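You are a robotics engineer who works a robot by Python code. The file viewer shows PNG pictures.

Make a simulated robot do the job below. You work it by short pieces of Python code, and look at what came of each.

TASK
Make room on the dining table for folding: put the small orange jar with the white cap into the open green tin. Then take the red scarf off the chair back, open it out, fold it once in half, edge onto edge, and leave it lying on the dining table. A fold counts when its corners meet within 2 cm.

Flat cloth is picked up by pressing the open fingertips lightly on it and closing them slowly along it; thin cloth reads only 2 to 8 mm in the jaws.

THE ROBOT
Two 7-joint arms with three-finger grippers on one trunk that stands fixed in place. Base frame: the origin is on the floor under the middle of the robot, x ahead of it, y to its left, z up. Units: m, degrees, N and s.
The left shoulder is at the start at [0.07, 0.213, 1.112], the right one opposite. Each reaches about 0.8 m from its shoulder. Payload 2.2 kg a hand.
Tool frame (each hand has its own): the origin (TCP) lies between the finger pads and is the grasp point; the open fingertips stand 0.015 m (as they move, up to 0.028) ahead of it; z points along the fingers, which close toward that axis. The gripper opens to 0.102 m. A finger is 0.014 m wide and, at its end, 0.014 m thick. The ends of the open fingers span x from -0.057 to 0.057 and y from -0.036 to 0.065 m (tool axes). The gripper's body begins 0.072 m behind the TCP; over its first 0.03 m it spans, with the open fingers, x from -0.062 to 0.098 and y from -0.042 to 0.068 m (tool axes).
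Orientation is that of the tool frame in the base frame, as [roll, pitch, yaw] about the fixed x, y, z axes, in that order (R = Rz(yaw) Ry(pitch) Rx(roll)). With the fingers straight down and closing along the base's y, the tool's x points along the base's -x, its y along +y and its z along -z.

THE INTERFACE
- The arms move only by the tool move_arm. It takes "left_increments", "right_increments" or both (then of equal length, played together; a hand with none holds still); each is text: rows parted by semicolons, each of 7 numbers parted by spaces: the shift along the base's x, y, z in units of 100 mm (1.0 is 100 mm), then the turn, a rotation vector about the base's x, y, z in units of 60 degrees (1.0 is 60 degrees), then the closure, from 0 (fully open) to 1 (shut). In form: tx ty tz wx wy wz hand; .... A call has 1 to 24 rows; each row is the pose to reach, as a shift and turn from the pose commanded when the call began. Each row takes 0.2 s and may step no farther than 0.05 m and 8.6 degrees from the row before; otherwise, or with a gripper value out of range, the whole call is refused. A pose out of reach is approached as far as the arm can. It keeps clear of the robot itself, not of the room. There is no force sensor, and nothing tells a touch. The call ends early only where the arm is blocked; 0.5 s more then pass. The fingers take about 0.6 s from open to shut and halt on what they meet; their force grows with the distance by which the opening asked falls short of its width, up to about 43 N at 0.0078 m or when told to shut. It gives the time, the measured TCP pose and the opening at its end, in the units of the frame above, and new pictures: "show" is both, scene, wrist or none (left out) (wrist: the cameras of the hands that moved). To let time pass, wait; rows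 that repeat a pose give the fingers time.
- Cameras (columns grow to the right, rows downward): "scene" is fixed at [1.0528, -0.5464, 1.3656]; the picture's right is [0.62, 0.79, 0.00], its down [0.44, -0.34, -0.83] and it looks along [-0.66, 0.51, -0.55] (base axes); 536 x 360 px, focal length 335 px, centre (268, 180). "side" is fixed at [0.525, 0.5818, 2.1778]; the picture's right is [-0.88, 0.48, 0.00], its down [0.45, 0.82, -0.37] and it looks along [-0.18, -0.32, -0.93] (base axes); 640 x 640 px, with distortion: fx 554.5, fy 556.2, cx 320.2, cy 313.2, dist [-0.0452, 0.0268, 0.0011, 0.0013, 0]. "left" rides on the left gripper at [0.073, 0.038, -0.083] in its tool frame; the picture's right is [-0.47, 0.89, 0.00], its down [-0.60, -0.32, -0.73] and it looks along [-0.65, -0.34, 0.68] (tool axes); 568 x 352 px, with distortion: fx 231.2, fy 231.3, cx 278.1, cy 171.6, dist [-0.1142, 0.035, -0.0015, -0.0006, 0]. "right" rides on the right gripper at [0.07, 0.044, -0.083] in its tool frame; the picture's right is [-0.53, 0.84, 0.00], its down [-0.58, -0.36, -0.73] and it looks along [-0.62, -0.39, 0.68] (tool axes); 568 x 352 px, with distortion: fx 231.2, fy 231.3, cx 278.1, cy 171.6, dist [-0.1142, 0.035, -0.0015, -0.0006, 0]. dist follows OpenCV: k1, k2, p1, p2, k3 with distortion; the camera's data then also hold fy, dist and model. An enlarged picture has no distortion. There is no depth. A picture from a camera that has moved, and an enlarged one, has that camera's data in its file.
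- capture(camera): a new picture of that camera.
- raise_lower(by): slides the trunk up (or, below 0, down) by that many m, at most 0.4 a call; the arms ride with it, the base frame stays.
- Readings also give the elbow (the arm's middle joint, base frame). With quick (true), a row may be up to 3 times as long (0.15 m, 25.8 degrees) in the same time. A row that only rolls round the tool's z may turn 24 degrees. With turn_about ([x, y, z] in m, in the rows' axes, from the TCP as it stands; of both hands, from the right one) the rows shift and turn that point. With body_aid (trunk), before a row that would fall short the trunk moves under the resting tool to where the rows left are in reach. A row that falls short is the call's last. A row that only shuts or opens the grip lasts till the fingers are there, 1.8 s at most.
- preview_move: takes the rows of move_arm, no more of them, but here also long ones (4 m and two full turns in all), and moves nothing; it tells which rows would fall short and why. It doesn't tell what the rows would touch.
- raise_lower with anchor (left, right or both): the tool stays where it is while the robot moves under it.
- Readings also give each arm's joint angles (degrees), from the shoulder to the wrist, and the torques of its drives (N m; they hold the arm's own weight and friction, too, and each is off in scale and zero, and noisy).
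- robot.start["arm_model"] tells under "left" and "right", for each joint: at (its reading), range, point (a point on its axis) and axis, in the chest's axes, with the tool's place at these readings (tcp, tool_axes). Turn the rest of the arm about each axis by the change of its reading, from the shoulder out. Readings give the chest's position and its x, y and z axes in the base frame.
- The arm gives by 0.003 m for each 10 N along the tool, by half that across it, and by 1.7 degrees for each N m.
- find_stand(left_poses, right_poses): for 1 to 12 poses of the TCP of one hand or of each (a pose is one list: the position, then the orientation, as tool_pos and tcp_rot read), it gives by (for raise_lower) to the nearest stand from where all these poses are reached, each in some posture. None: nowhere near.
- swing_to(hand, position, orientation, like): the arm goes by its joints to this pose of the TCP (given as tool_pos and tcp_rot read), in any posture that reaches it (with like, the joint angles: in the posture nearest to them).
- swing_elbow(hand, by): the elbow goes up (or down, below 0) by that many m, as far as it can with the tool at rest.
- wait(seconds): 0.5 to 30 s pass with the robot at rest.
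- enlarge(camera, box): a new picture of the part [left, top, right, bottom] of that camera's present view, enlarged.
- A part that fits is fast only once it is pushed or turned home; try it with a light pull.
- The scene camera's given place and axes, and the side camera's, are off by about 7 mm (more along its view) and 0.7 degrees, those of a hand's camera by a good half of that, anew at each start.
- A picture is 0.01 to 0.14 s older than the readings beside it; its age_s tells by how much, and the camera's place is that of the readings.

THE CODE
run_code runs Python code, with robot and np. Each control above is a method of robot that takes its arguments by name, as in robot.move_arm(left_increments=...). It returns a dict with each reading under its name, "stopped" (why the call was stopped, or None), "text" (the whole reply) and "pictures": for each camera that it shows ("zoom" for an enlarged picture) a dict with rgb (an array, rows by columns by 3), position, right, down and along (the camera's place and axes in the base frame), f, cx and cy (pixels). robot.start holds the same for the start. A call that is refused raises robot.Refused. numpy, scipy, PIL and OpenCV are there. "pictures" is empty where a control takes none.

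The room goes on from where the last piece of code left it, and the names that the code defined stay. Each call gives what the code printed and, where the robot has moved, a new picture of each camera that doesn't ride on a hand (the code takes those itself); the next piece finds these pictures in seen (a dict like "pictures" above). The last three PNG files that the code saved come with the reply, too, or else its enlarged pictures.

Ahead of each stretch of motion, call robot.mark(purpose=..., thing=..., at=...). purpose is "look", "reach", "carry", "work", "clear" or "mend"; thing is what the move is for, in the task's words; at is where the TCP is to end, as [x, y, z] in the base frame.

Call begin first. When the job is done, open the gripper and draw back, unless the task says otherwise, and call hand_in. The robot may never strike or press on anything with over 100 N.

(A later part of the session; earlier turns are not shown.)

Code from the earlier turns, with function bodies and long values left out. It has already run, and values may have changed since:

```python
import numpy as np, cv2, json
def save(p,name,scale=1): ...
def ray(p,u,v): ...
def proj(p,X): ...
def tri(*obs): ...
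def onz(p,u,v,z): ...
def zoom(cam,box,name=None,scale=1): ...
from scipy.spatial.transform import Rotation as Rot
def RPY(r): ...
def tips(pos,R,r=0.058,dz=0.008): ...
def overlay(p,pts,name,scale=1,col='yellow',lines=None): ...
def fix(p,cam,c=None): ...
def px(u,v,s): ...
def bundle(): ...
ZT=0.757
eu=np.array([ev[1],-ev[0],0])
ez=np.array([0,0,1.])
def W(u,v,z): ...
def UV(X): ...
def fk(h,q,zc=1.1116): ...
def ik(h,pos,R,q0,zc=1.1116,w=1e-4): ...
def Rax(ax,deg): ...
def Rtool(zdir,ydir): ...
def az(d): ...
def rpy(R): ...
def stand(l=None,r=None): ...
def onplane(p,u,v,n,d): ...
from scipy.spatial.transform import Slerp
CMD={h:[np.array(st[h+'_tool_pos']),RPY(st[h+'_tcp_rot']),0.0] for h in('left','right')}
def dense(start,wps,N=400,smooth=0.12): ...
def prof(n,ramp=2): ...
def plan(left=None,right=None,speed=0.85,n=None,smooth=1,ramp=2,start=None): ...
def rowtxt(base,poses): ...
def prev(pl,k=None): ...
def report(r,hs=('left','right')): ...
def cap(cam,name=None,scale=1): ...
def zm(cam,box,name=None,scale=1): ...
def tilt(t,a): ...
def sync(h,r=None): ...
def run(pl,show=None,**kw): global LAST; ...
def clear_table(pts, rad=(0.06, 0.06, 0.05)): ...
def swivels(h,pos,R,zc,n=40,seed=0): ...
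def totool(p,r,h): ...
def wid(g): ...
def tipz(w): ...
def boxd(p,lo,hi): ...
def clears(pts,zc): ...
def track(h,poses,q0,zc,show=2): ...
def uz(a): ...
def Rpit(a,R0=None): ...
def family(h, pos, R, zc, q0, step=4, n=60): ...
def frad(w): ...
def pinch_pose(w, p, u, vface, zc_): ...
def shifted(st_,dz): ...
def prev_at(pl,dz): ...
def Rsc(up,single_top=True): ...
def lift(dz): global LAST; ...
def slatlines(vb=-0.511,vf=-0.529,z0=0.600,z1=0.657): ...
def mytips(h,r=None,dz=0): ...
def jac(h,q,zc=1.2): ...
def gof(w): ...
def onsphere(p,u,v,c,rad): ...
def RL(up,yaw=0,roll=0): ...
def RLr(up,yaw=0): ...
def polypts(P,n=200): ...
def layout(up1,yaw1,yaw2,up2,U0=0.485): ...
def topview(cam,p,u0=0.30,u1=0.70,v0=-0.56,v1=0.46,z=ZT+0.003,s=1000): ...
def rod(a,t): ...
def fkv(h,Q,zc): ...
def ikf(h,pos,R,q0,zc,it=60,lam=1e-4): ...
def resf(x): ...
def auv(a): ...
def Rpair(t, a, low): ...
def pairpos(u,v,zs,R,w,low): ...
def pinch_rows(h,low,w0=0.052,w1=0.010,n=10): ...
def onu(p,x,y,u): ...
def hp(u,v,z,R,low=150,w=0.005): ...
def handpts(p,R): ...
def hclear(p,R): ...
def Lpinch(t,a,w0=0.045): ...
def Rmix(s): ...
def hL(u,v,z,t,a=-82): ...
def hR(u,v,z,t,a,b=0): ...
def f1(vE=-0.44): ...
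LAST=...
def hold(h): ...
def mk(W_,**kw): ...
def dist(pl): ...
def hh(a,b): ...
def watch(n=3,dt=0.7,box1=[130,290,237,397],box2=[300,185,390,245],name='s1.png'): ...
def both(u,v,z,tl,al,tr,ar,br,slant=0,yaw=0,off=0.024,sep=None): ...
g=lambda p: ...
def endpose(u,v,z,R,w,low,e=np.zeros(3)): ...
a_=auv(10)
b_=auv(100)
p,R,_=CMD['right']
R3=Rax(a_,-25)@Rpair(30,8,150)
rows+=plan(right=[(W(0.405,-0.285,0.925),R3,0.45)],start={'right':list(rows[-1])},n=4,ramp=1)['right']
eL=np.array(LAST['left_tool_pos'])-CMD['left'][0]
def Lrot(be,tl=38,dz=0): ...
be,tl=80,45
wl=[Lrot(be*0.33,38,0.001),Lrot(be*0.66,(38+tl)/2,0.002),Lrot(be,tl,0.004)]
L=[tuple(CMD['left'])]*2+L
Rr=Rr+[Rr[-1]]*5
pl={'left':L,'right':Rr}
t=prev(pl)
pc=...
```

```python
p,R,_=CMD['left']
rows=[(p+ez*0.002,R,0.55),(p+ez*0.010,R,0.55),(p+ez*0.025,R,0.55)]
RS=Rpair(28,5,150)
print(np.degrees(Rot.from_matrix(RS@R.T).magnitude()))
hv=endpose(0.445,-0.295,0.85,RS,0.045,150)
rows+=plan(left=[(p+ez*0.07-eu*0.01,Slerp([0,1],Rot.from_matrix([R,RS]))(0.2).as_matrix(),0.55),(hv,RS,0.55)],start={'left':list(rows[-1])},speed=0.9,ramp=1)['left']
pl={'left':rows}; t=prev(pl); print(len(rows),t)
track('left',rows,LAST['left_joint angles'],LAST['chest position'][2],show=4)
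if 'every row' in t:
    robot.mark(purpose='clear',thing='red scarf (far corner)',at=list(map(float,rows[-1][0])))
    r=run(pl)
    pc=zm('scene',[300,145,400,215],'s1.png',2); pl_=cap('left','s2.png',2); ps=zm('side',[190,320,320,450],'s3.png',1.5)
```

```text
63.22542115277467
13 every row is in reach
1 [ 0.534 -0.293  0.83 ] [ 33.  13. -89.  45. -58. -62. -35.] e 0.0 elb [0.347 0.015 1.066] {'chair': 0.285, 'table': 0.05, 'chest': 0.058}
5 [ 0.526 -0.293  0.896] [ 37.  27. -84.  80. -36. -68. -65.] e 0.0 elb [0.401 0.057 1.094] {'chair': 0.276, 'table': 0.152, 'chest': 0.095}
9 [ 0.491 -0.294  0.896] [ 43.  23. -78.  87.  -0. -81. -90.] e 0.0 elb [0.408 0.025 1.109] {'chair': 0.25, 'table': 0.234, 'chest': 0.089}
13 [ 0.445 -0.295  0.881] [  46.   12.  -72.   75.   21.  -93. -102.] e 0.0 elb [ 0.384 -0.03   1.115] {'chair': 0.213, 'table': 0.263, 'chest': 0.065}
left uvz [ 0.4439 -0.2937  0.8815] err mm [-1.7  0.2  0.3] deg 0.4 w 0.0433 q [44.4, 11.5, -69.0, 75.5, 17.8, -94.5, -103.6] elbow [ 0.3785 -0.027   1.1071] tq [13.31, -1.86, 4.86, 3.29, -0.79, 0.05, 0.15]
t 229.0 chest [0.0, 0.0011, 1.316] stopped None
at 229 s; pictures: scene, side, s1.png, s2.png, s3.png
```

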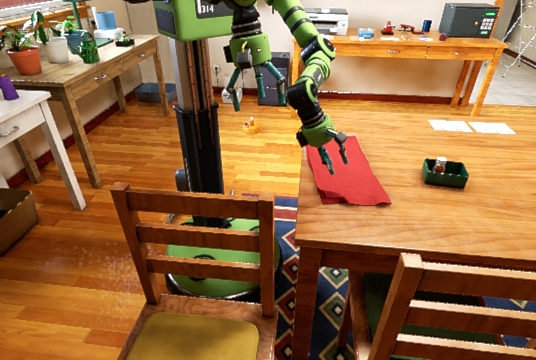

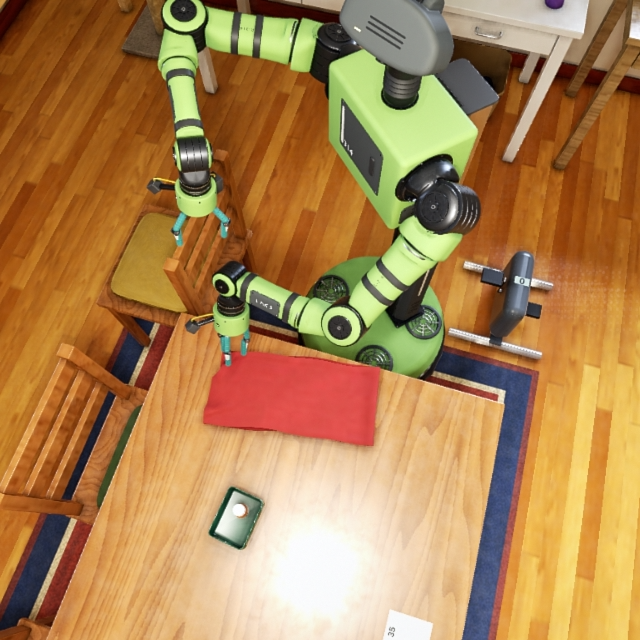

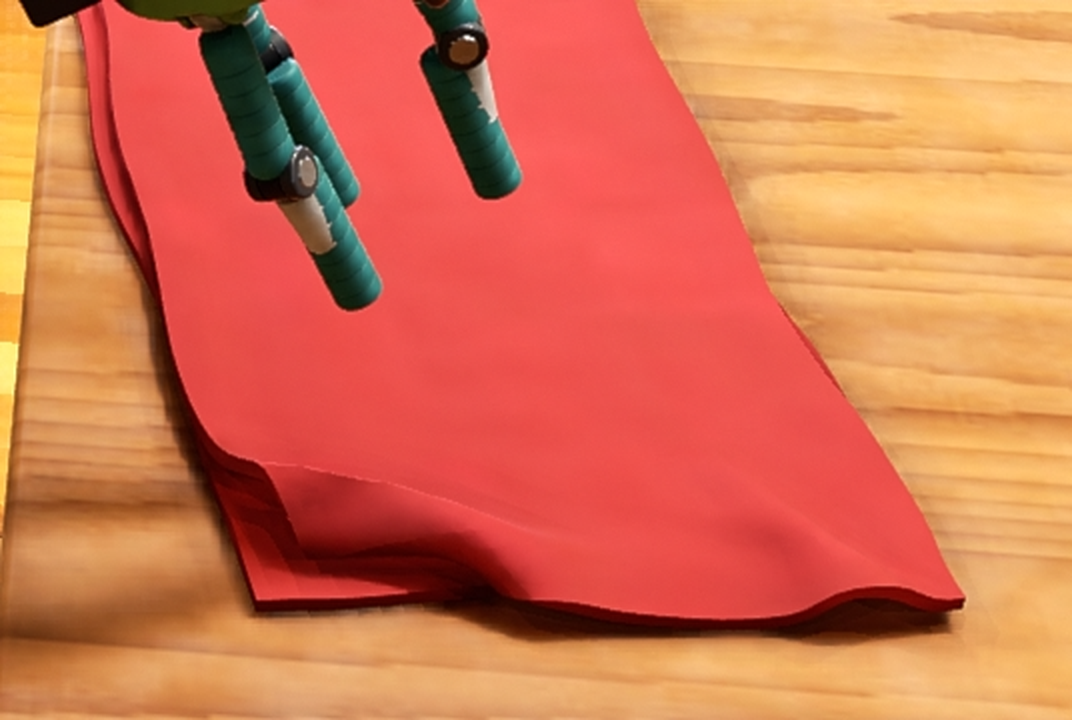

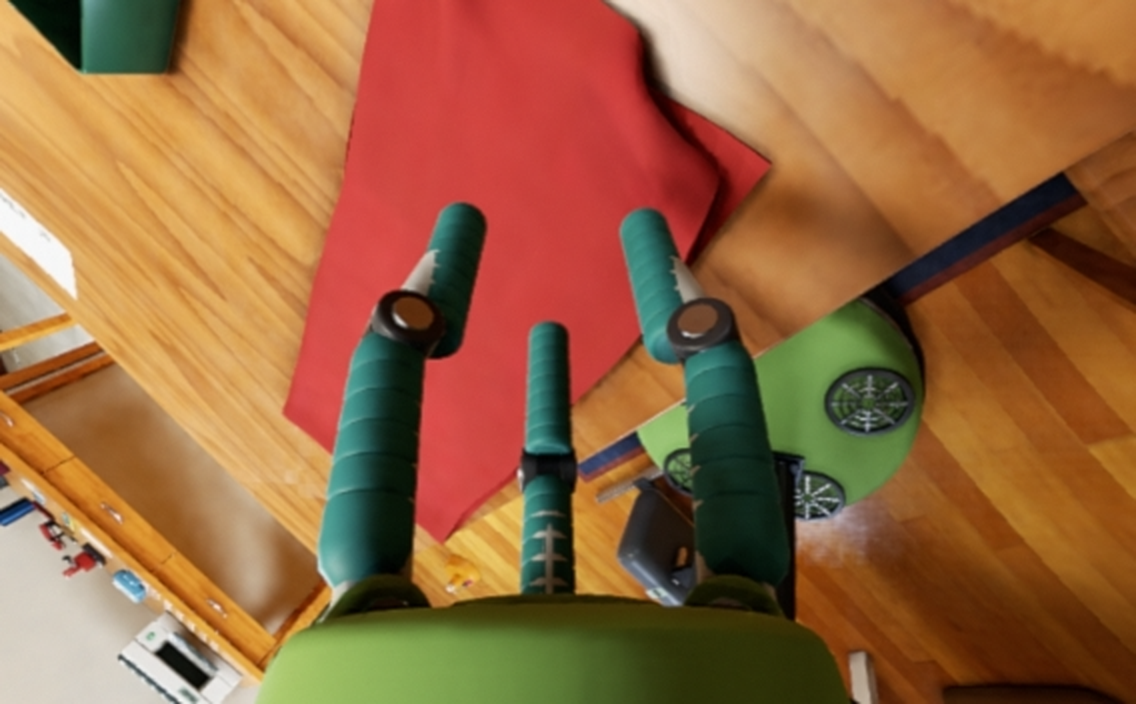

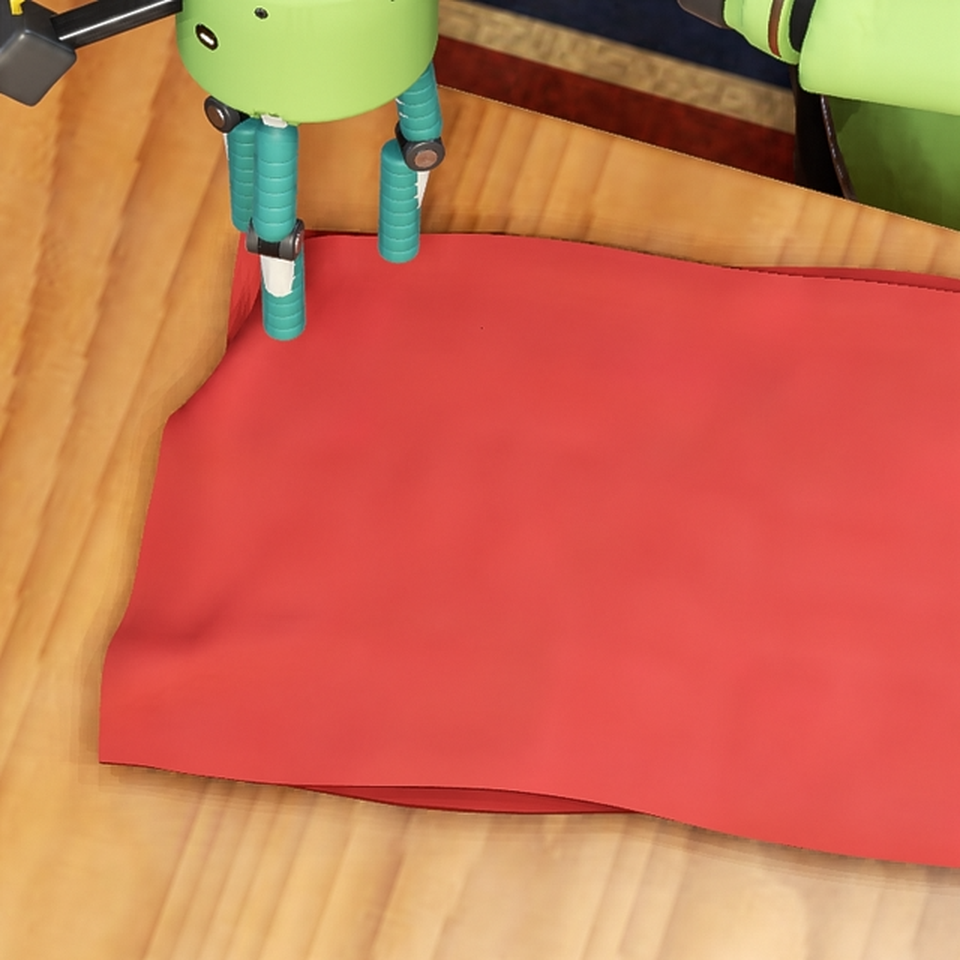

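```python
T_=UV(onz(ps,*px(100,762,1.5),ZT+.006)); F_=UV(onz(ps,*px(140,759,1.5),ZT+.008)); print('top far',T_,'F',F_,np.linalg.norm(T_-F_))
X,e=tri((ps,*px(100,762,1.5)),(pc,*px(964,599,2))); print('top far tri',UV(X),e)
c1=zm('scene',[308,178,358,210],'s1.png',2); c3=zm('left',[290,20,410,160],'s2.png',2)
save(g(c1),'s1.png',2) if callable(g) else None
save(np.clip((c3['rgb'][...,0]/255.)**0.6*1.6-0.55,0,1).__mul__(255).astype(np.uint8),'s3.png',2)
```

```text
top far [ 0.6218 -0.3259  0.763 ] F [ 0.6171 -0.3125  0.765 ] 0.014340502083260579
top far tri [ 0.622  -0.3249  0.7665] [0.0002, 0.0002]
at 229 s; pictures: s2.png, s1.png, s3.png
```

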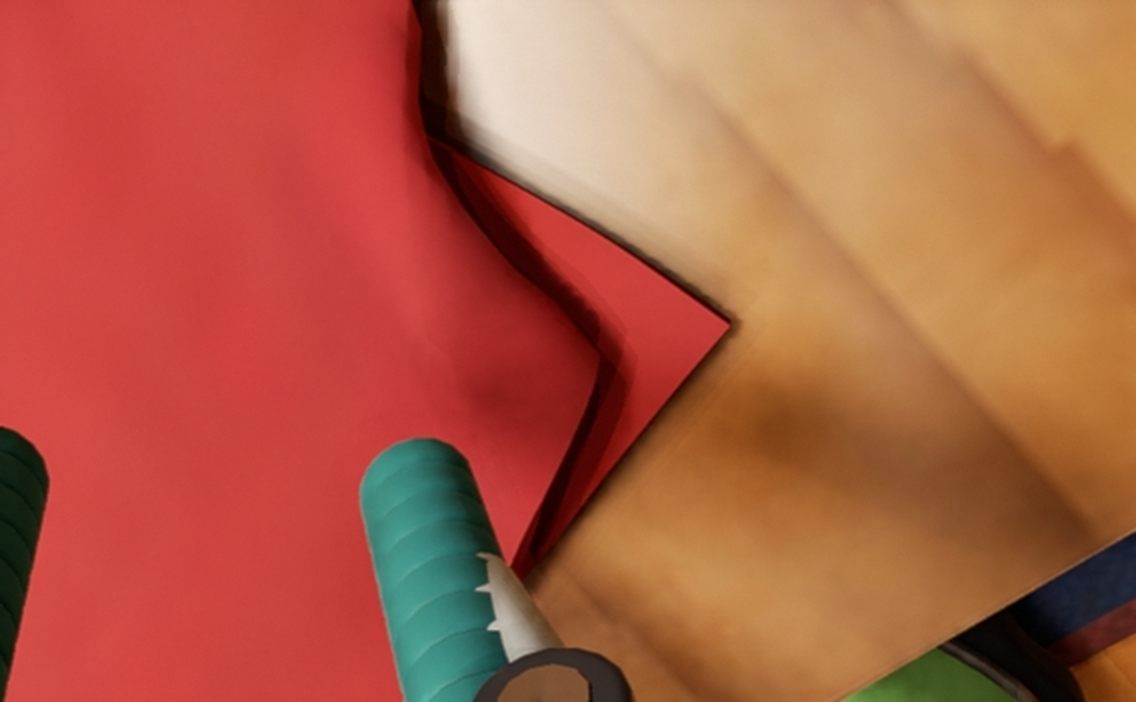

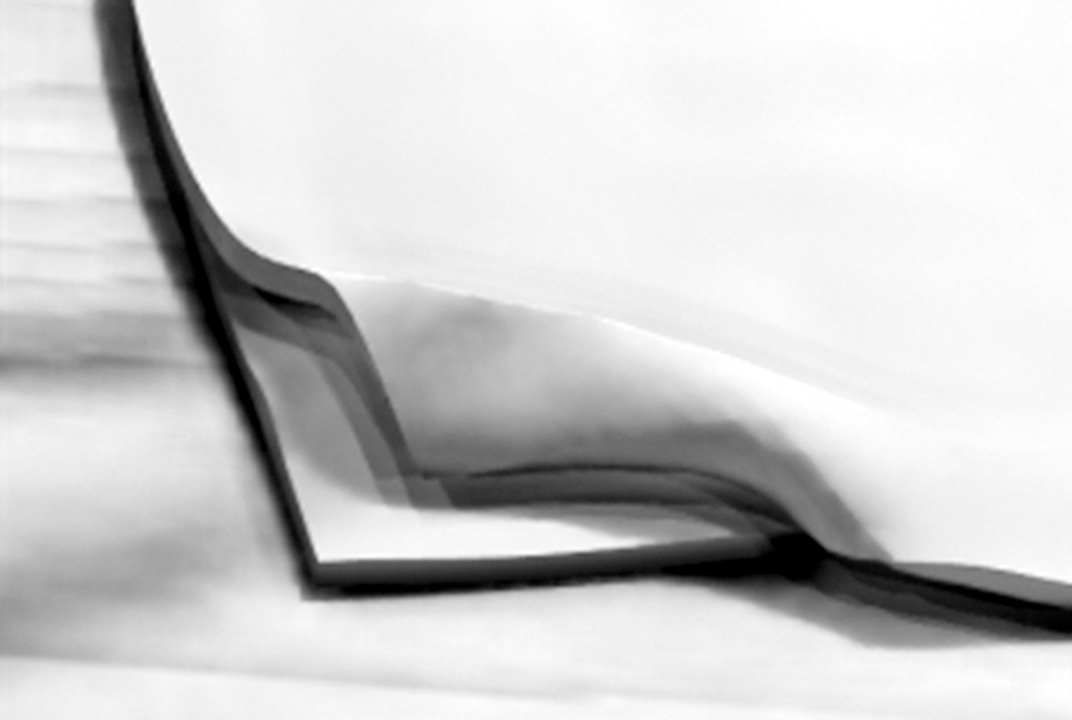

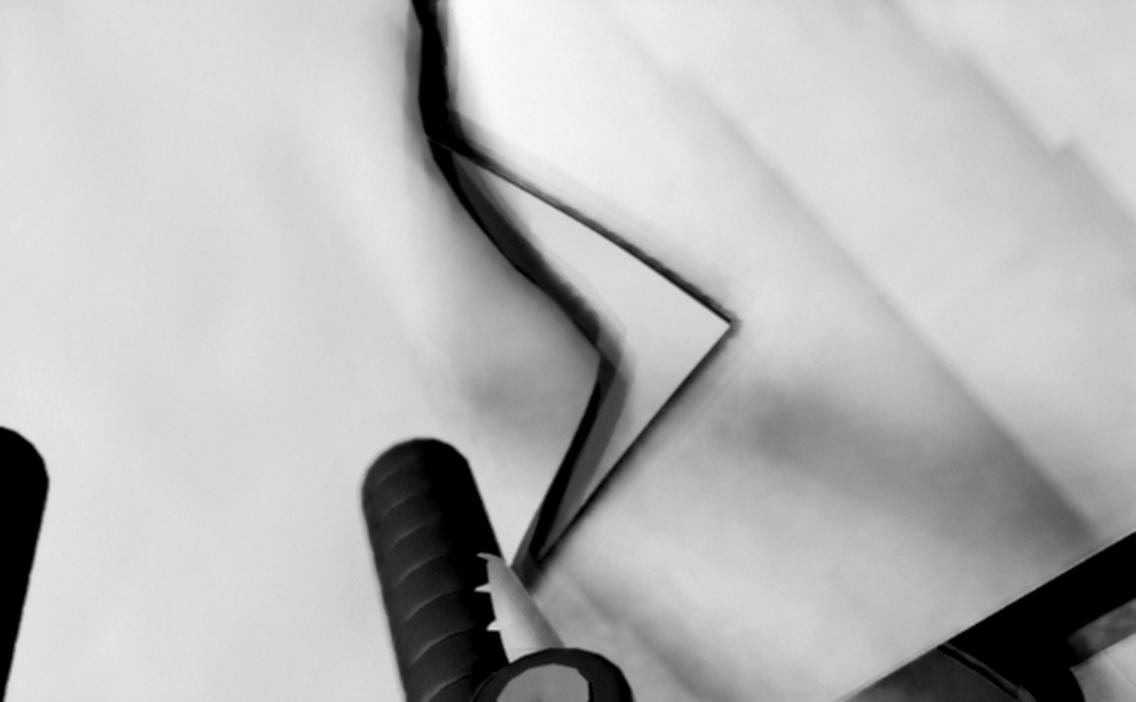

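```python
X,e=tri((c1,*px(318,562,2)),(c3,*px(731,324,2))); N_=UV(X); print('N',N_,e)
X,e=tri((c1,*px(418,476,2)),(c3,*px(601,355,2))); print('tip',UV(X),e,np.linalg.norm(UV(X)-N_))
edge=[(601,355),(597,385),(585,418),(565,460),(545,505),(525,545),(513,568)]
def curve_match(p1,pt,p2,poly):
    P=np.array(poly,float); s=np.linspace(0,len(P)-1,200); Q=np.c_[np.interp(s,range(len(P)),P[:,0]),np.interp(s,range(len(P)),P[:,1])]
    R_=[tri((p1,*px(*pt,2)),(p2,*px(*q,2))) for q in Q]; k=int(np.argmin([x[1][0] for x in R_])); return UV(R_[k][0]).round(4),R_[k][1][0],Q[k].round()
for pt in ((385,385),(345,300),(322,274),(270,262),(225,225)): print(pt,curve_match(c1,pt,c3,edge))
sh=[(601,355),(565,315),(520,272),(470,215),(440,170),(425,130),(418,90)]
for pt in ((520,466),(620,463),(720,475),(790,525)): print(pt,curve_match(c1,pt,c3,sh))
```

```text
N [ 0.425  -0.3468  0.7627] [0.001, 0.001]
tip [ 0.4375 -0.3293  0.7658] [0.0, 0.0] 0.021728092415120127
(385, 385) (array([ 0.4321, -0.3232,  0.7764]), 0.0, array([587., 414.]))
(345, 300) (array([ 0.4263, -0.3111,  0.7816]), 0.0, array([550., 493.]))
(322, 274) (array([ 0.4232, -0.3045,  0.7811]), 0.0, array([533., 528.]))
(270, 262) (array([ 0.4178, -0.2945,  0.775 ]), 0.0013, array([514., 567.]))
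(225, 225) (array([ 0.4146, -0.2949,  0.7796]), 0.0051, array([513., 568.]))
(520, 466) (array([ 0.4511, -0.3297,  0.7691]), 0.0, array([549., 300.]))
(620, 463) (array([ 0.4642, -0.3297,  0.7709]), 0.0001, array([496., 245.]))
(720, 475) (array([ 0.4779, -0.3307,  0.7709]), 0.0, array([447., 180.]))
(790, 525) (array([ 0.4879, -0.3327,  0.7648]), 0.0, array([424., 126.]))
at 229 s; pictures: none, as the robot has not moved
```

```python
eL=np.array(LAST['left_tool_pos'])-CMD['left'][0]
RS=Rpair(25,-18,150); w0=0.045; dout=auv(-108)
pS=endpose(0.459,-0.299,0.7653,RS,w0,150,eL)
print([UV(x).round(4) for x in tips(pS+eL,RS,frad(w0),tipz(w0))])
pl=plan(left=[(pS+ez*0.025-dout*0.002,RS,0.54),(pS,RS,0.54)],n=9); t=prev(pl); print(t)
if 'every row' in t:
    robot.mark(purpose='mend',thing='red scarf (hump at the near corner)',at=list(map(float,pS)))
    r=run(pl); print([UV(x).round(4) for x in mytips('left')])
    c1=zm('scene',[308,178,358,210],'s1.png',2); pl_=cap('left','s2.png',2)
```

```text
[array([ 0.4512, -0.3231,  0.7653]), array([ 0.4668, -0.2749,  0.7653]), array([ 0.4969, -0.3113,  0.7839])]
every row is in reach
left uvz [ 0.4585 -0.302   0.8   ] err mm [-1.4 -3.   3.8] deg 0.3 w 0.0443 q [42.1, 13.2, -74.5, 62.9, 20.1, -67.9, -123.4] elbow [ 0.378  -0.0157  1.0958] tq [11.21, -2.06, 3.34, 1.81, -0.21, 0.29, 0.07]
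t 231.2 chest [-0.0018, -0.0003, 1.3159] stopped None
[array([ 0.4495, -0.3255,  0.7689]), array([ 0.465 , -0.2779,  0.7688]), array([ 0.4946, -0.3138,  0.7874])]
at 231 s; pictures: scene, side, s1.png, s2.png
```

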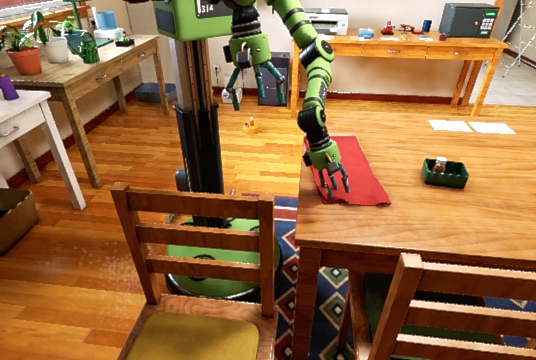

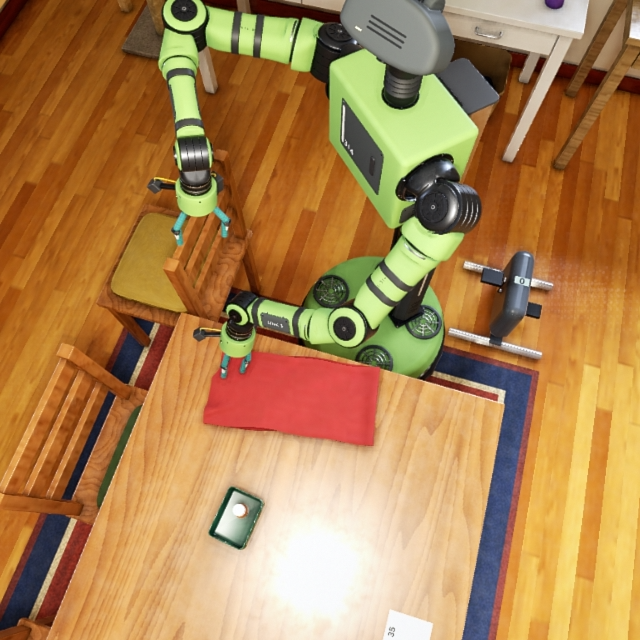

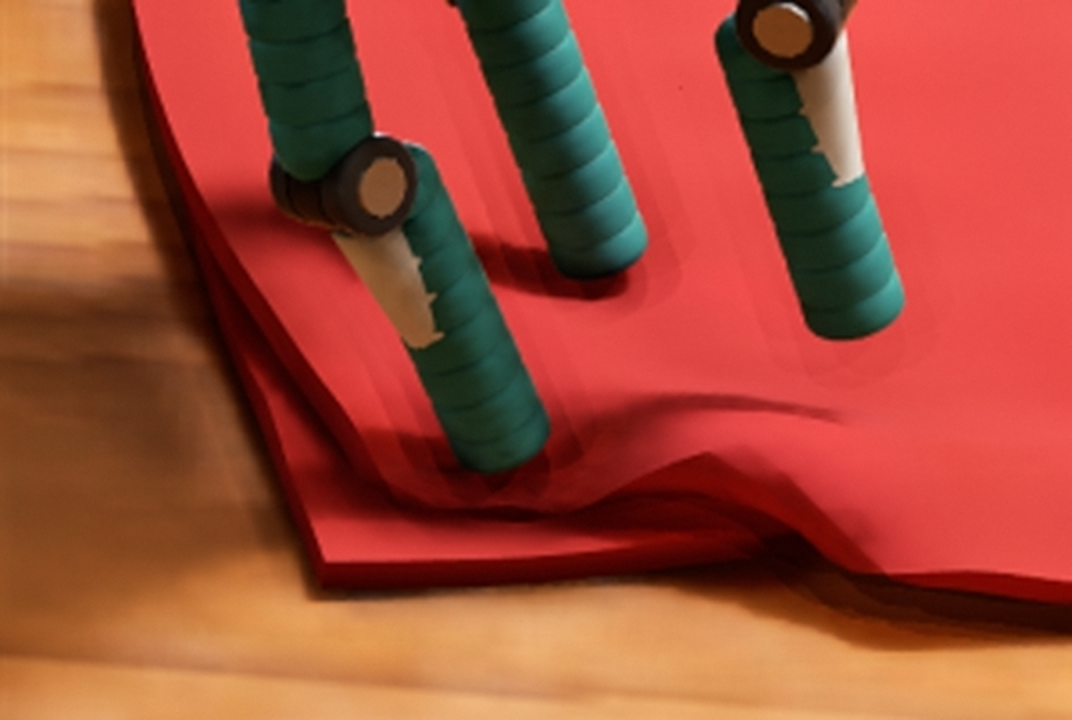

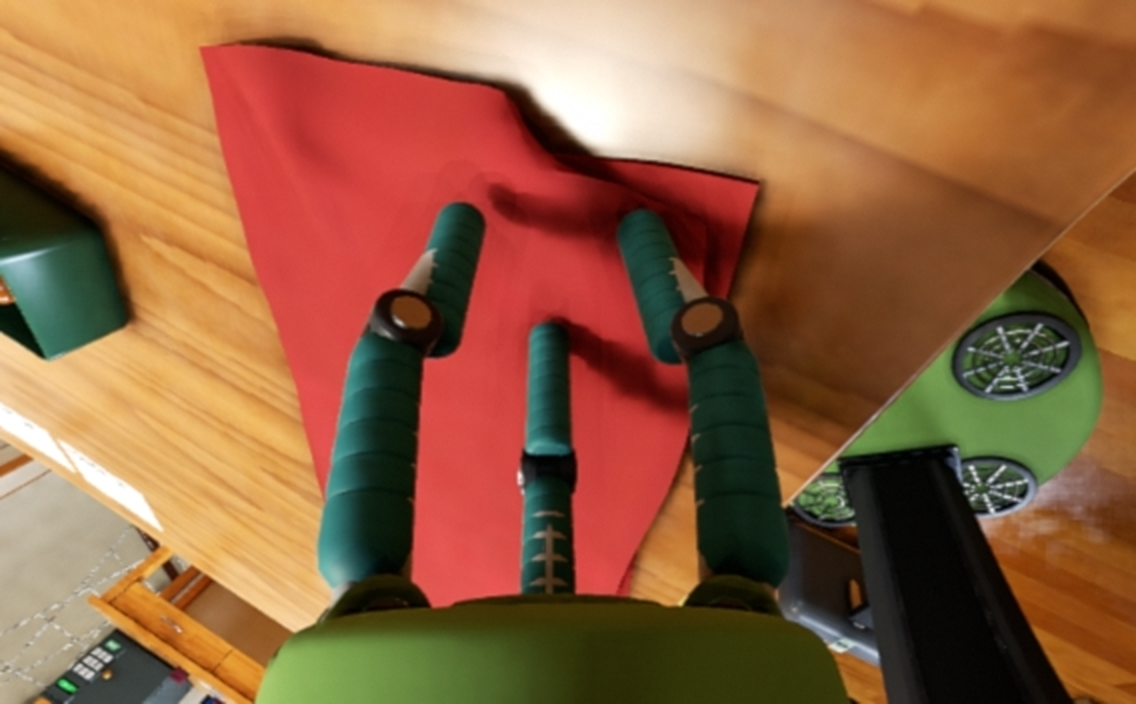

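```python
X,e=tri((c1,*px(395,497,2)),(pl_,*px(706,224,2))); print('tip',UV(X),e)
p0,R,_=CMD['left']; base=pairpos(0,0,0,R,0.045,150); rows=[]
for w in (0.050,0.055,0.060):
    s=np.sqrt(3)*0.495*(w-0.045)
    rows.append((p0+pairpos(0,0,0,R,w,150)-base+dout*s/2-eu*0.003*(w-0.045)/0.015,R,1-w/0.1-0.01))
p,R,g_=rows[-1]
rows+=[(p+ez*0.008,R,g_),(p+ez*0.03,R,g_),(p+ez*0.06,R,g_),(p+ez*0.075,R,g_)]
pl={'left':rows}; t=prev(pl); print(t,[round(x[2],3) for x in rows])
if 'every row' in t:
    robot.mark(purpose='mend',thing='red scarf (hump at the near corner)',at=list(map(float,rows[-1][0])))
    r=run(pl)
    c1=zm('scene',[308,178,358,210],'s1.png',2); c3=zm('left',[270,20,410,160],'s2.png',2); pc=zm('scene',[300,145,400,215],'s3.png',2)
```

```text
tip [ 0.434  -0.3321  0.7641] [0.0005, 0.0005]
every row is in reach [0.49, 0.44, 0.39, 0.39, 0.39, 0.39, 0.39]
left uvz [ 0.4594 -0.3083  0.8732] err mm [-0.6 -0.8  1.8] deg 0.4 w 0.06 q [46.2, 17.9, -72.2, 78.1, 23.8, -80.7, -123.7] elbow [ 0.4041 -0.0057  1.1166] tq [14.67, -0.74, 5.41, 2.9, -0.54, 0.17, 0.05]
t 233.0 chest [0.0011, 0.0007, 1.3153] stopped None
at 233 s; pictures: scene, side, s1.png, s2.png, s3.png
```

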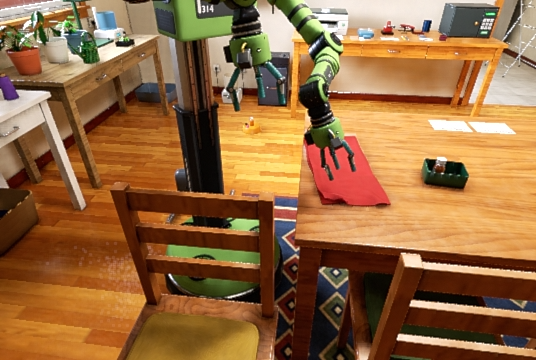

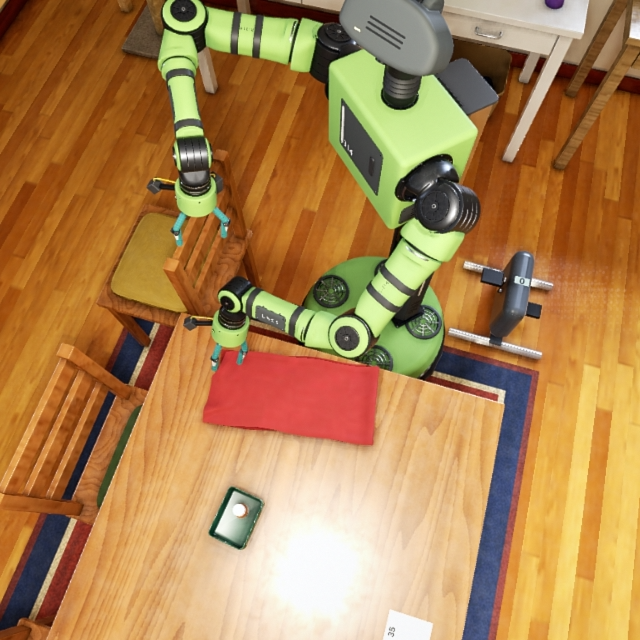

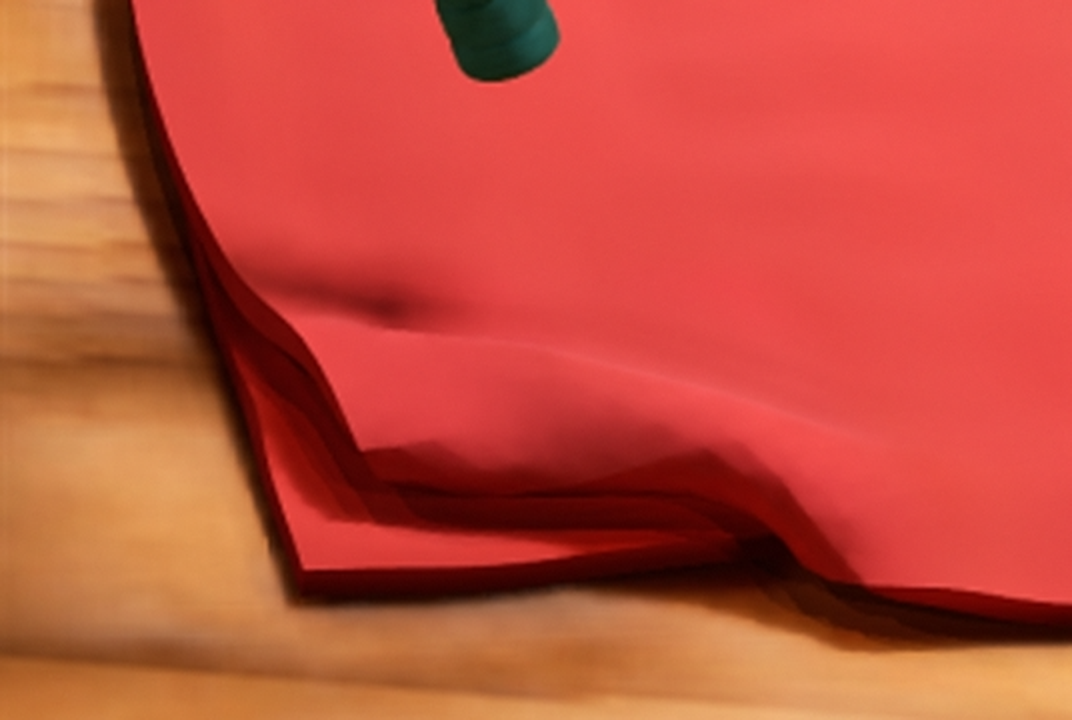

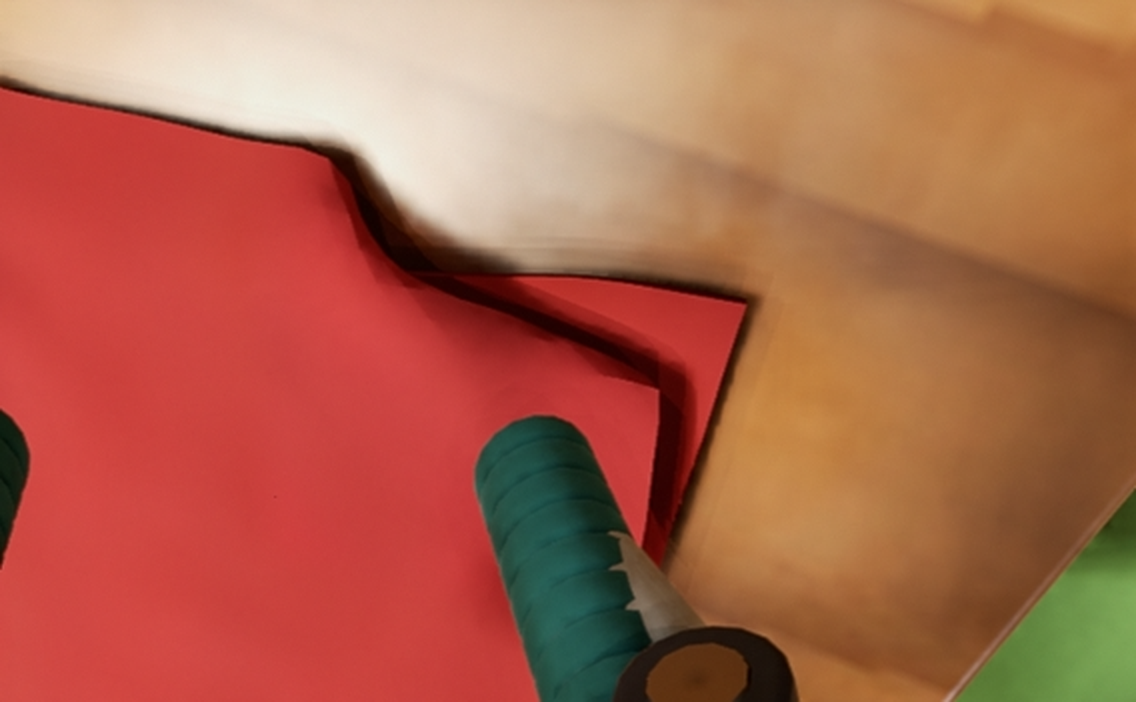

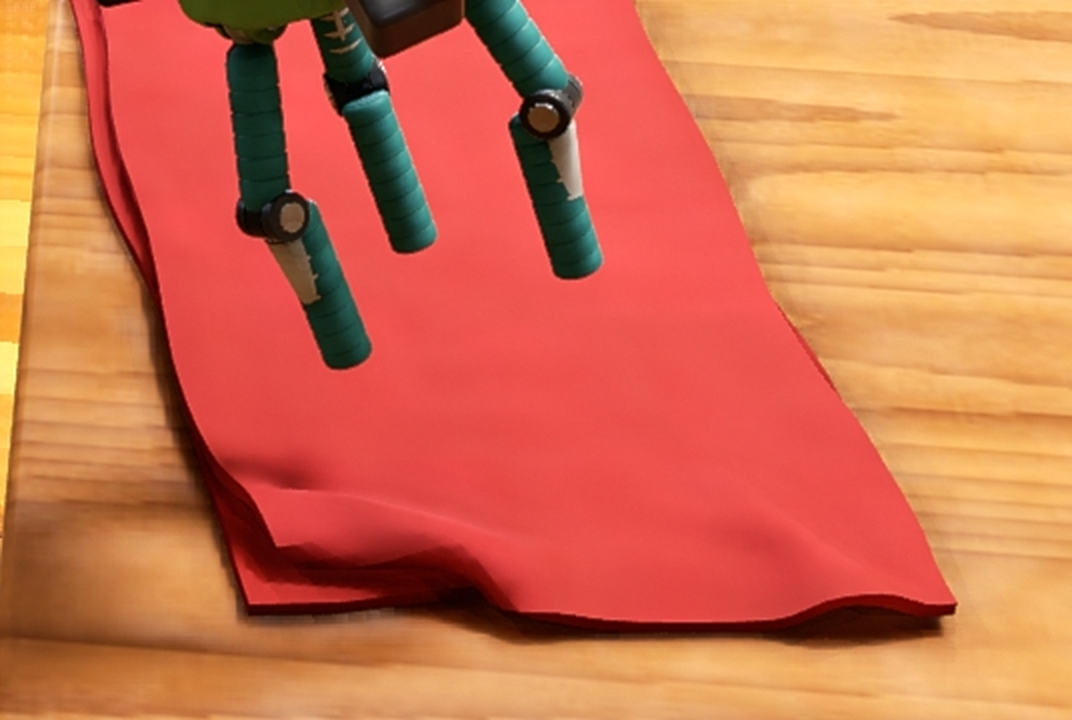

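```python
def enh(p,lo=0,hi=200,ga=0.7):
    x=np.mean([q['rgb'][...,0].astype(float) for q in (p if isinstance(p,list) else [p])],0)
    return (np.clip((x-lo)/(hi-lo),0,1)**ga*255).astype(np.uint8)
c1s=[zm('scene',[315,188,351,210]) for _ in range(4)]
save(enh(c1s,10,190,0.8),'s1.png',2)
c3s=[zm('left',[290,50,400,130]) for _ in range(3)]
save(enh(c3s,20,240,1.0),'s2.png',2)
pr_=cap('right'); uvp=proj(pr_,W(0.44,-0.33,0.765))[0]; print(uvp)
if 40<uvp[0]<528 and 25<uvp[1]<327:
    c4=zm('right',[uvp[0]-47,uvp[1]-29,uvp[0]+47,uvp[1]+29],'s3.png',2)
else: save(pr_,'s3.png',2)
```

```text
[209.27265531  73.57990331]
at 233 s; pictures: s1.png, s2.png, s3.png
```

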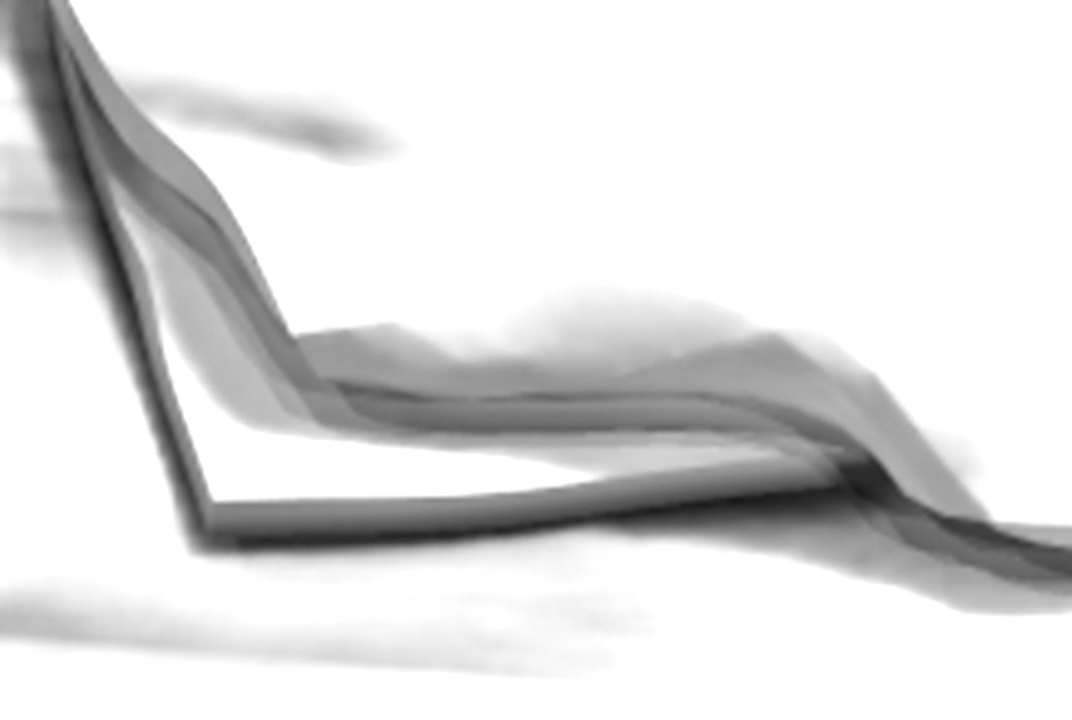

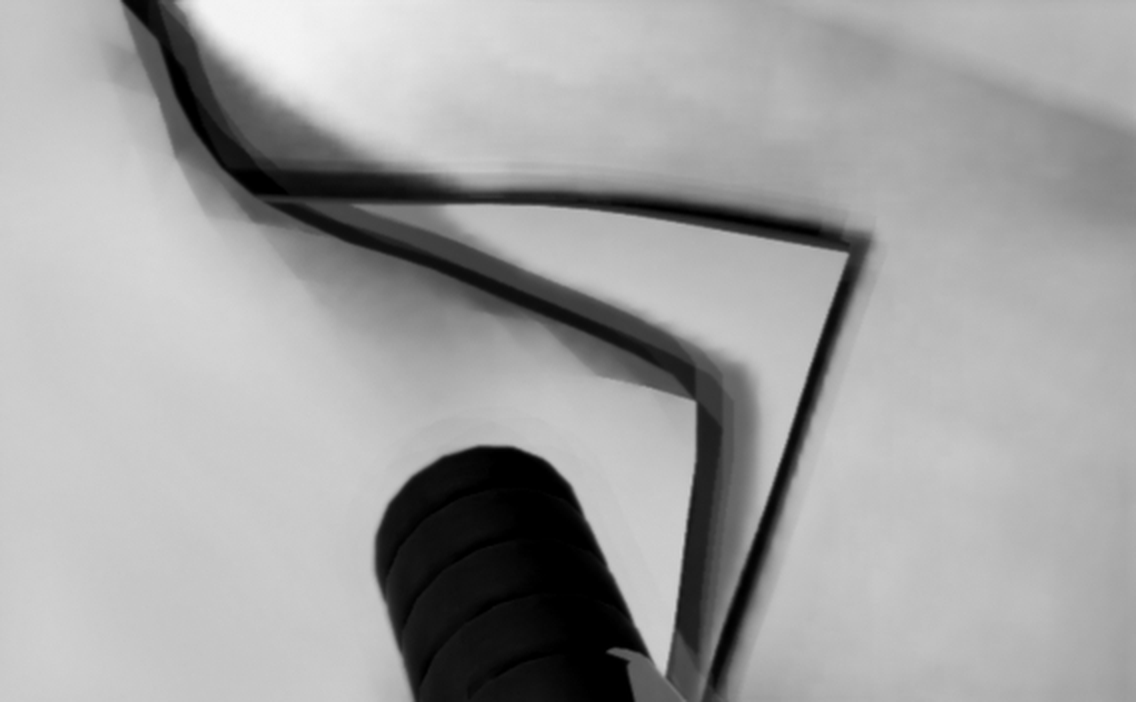

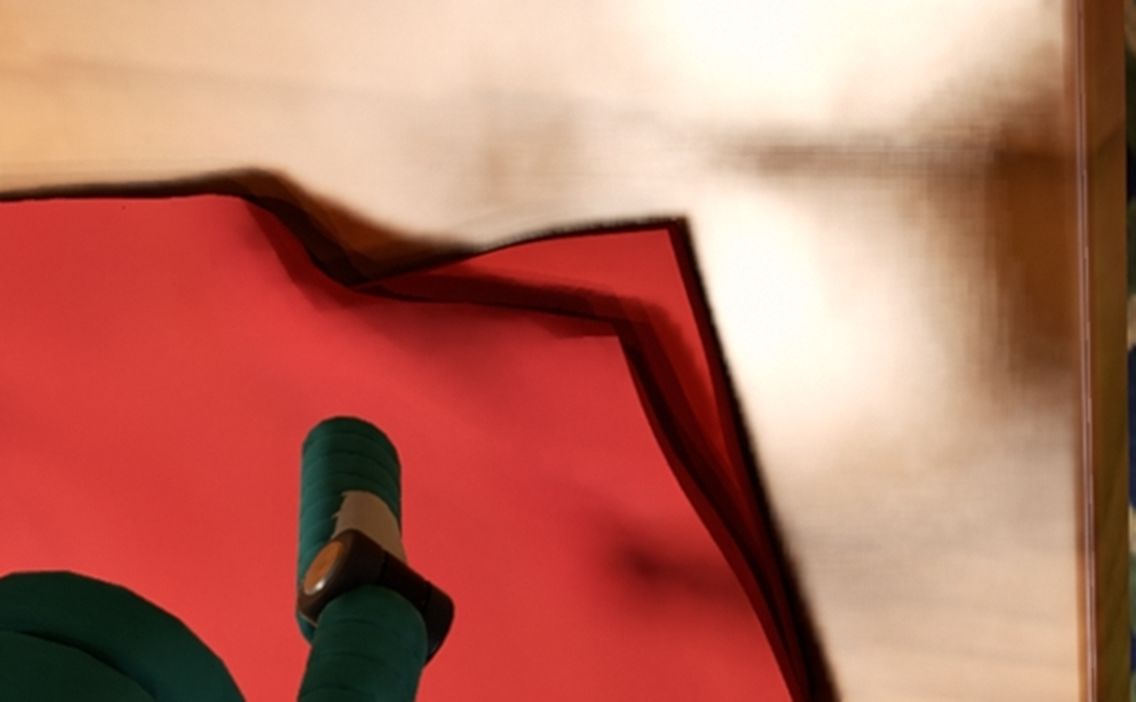

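```python
s=c1s[0]; l=c3s[0]
for nm,a,b,c in (('N',(213,503),(850,251),(669,231)),('roll corner top',(295,338),(696,401),(619,336)),('crease 2',(390,324),(598,375),None),('roll base',(318,385),(696,371),None),('crease 3',(775,333),(207,217),None),('crease 4',(875,378),(175,155),None)):
    obs=[(s,*px(*a,2)),(l,*px(*b,2))]+([(c4,*px(*c,2))] if c else [])
    X,e=tri(*obs); print(nm,UV(X),e)
be_=[(850,251),(720,225),(580,205),(420,202),(260,196)]
for pt in ((350,501),(450,498),(550,487),(650,468),(760,452)): print('bottom edge',curve_match(s,pt,l,be_))
rb=[(696,371),(600,325),(500,283),(420,256),(330,228),(260,196)]
for pt in ((400,396),(470,400),(560,396),(680,396)): print('roll base',curve_match(s,pt,l,rb))
ps=zm('side',[190,320,320,450]); print('top far',UV(onz(pc,*px(955,603,2),0.7665)))
```

```text
N [ 0.4226 -0.3508  0.7639] [0.0008, 0.0014, 0.0016]
roll corner top [ 0.4296 -0.3358  0.7736] [0.0006, 0.0016, 0.0018]
crease 2 [ 0.4389 -0.3333  0.7747] [0.0006, 0.0006]
roll base [ 0.4315 -0.3358  0.7685] [0.0004, 0.0004]
crease 3 [ 0.4777 -0.3343  0.7785] [0.0025, 0.0025]
crease 4 [ 0.4853 -0.3377  0.7761] [0.0004, 0.0004]
bottom edge (array([ 0.4352, -0.3475,  0.7634]), 0.0, array([719., 225.]))
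bottom edge (array([ 0.4451, -0.3452,  0.763 ]), 0.0, array([612., 210.]))
bottom edge (array([ 0.4549, -0.3424,  0.7631]), 0.0, array([508., 204.]))
bottom edge (array([ 0.4645, -0.3392,  0.764 ]), 0.0001, array([405., 201.]))
bottom edge (array([ 0.4753, -0.3357,  0.7644]), 0.0, array([292., 197.]))
roll base (array([ 0.4398, -0.3362,  0.7681]), 0.0, array([614., 332.]))
roll base (array([ 0.4467, -0.3364,  0.7685]), 0.0, array([549., 304.]))
roll base (array([ 0.4553, -0.3366,  0.77  ]), 0.0, array([469., 273.]))
roll base (array([ 0.4668, -0.3359,  0.7706]), 0.0001, array([358., 237.]))
top far [ 0.6191 -0.327   0.7665]
at 233 s; pictures: 548_zoom.png
```

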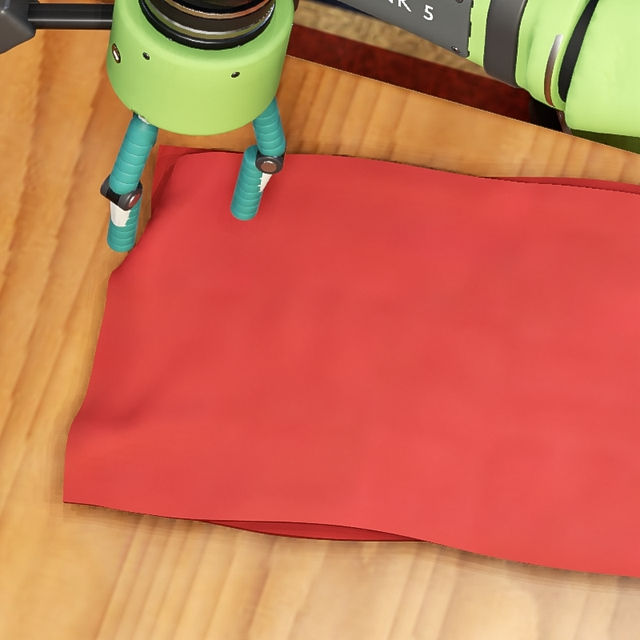

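```python
pL=cap('left','a.png',2)
z1=zm('scene',[308,178,358,210],'b.png',1)
z2=zm('side',[190,320,320,450],'c.png',1)
print(pL['position'],UV(pL['position']))
```

```text
[0.57925113 0.04248975 0.96983941] [ 0.4405 -0.3785  0.9698]
at 233 s; pictures: a.png, b.png, c.png
```

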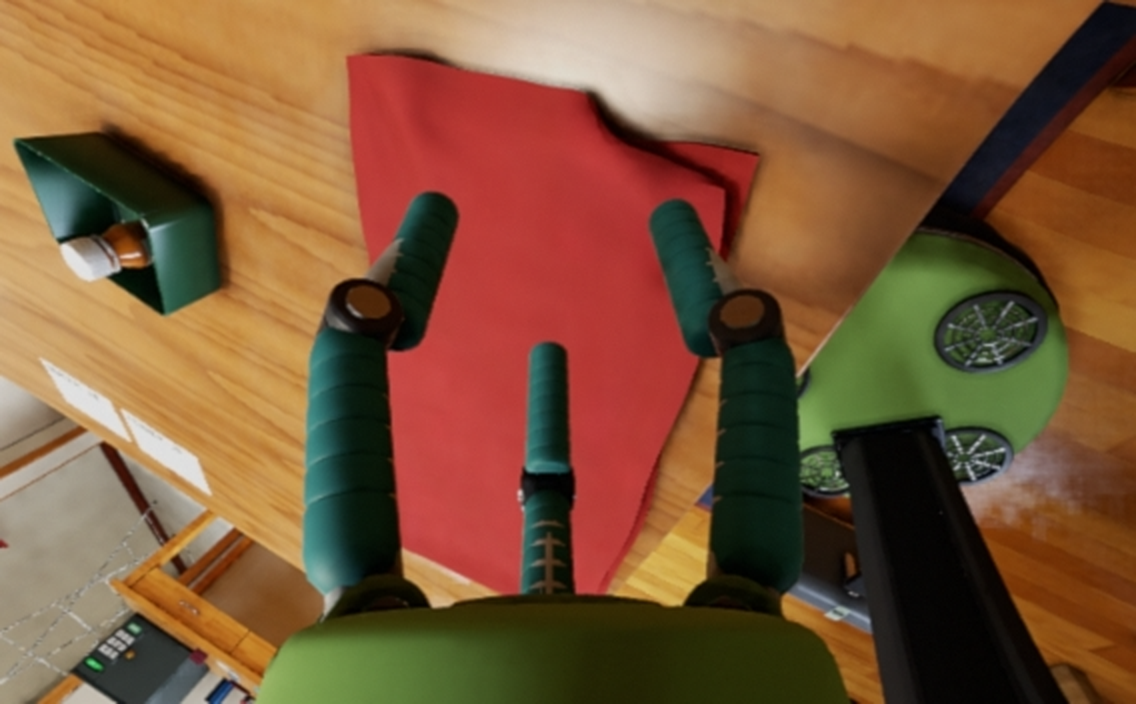

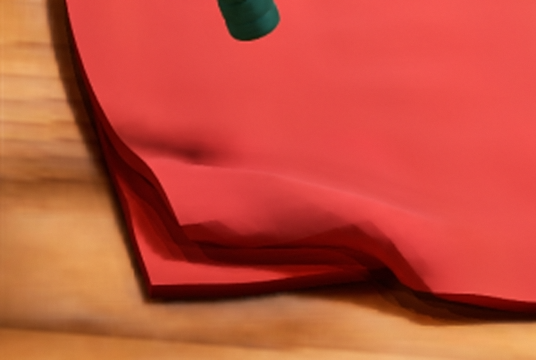

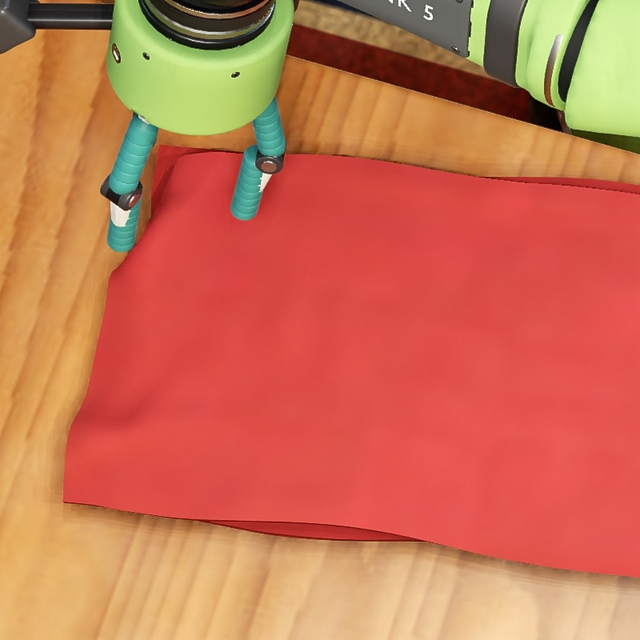

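```python
R1=Rpair(24,10,150); w0=0.048
e0=np.array(LAST['left_tool_pos'])-CMD['left'][0] if 'left_tool_pos' in LAST else None
print('static err',e0, UV(e0))
eS=W(-0.001,-0.001,0.0018)
pG=endpose(0.4455,-0.321,0.7678,R1,w0,150,eS)
print(UV(pG), UV(tips(pG+eS,R1,frad(w0),tipz(w0))))
pH=pG+ez*0.022
pl=plan(left=[(pH,R1,gof(w0))])
print(len(pl['left']),prev(pl))
zc=LAST['chest_position'][2] if 'chest_position' in LAST else None
print([k for k in LAST.keys()])
```

```text
static err [-0.00064997 -0.00083473  0.00181971] [-0.001  -0.0001  0.0018]
[ 0.4494 -0.3195  0.7973] [[ 0.4501 -0.3472  0.7678]
 [ 0.4409 -0.2948  0.7678]
 [ 0.487  -0.3137  0.7866]]
6 every row is in reach
['stopped', 'text', 'time', 'left_tool_pos', 'left_tcp_rot', 'left_gripper_width', 'left_joint angles', 'left_joint torques', 'left_elbow', 'right_tool_pos', 'right_tcp_rot', 'right_gripper_width', 'right_joint angles', 'right_joint torques', 'right_elbow', "left joints allow a turn about the tool's z of", 'trunk travel left (down, up)', 'chest position', 'chest axes', 'pictures']
at 233 s; pictures: scene, side
```

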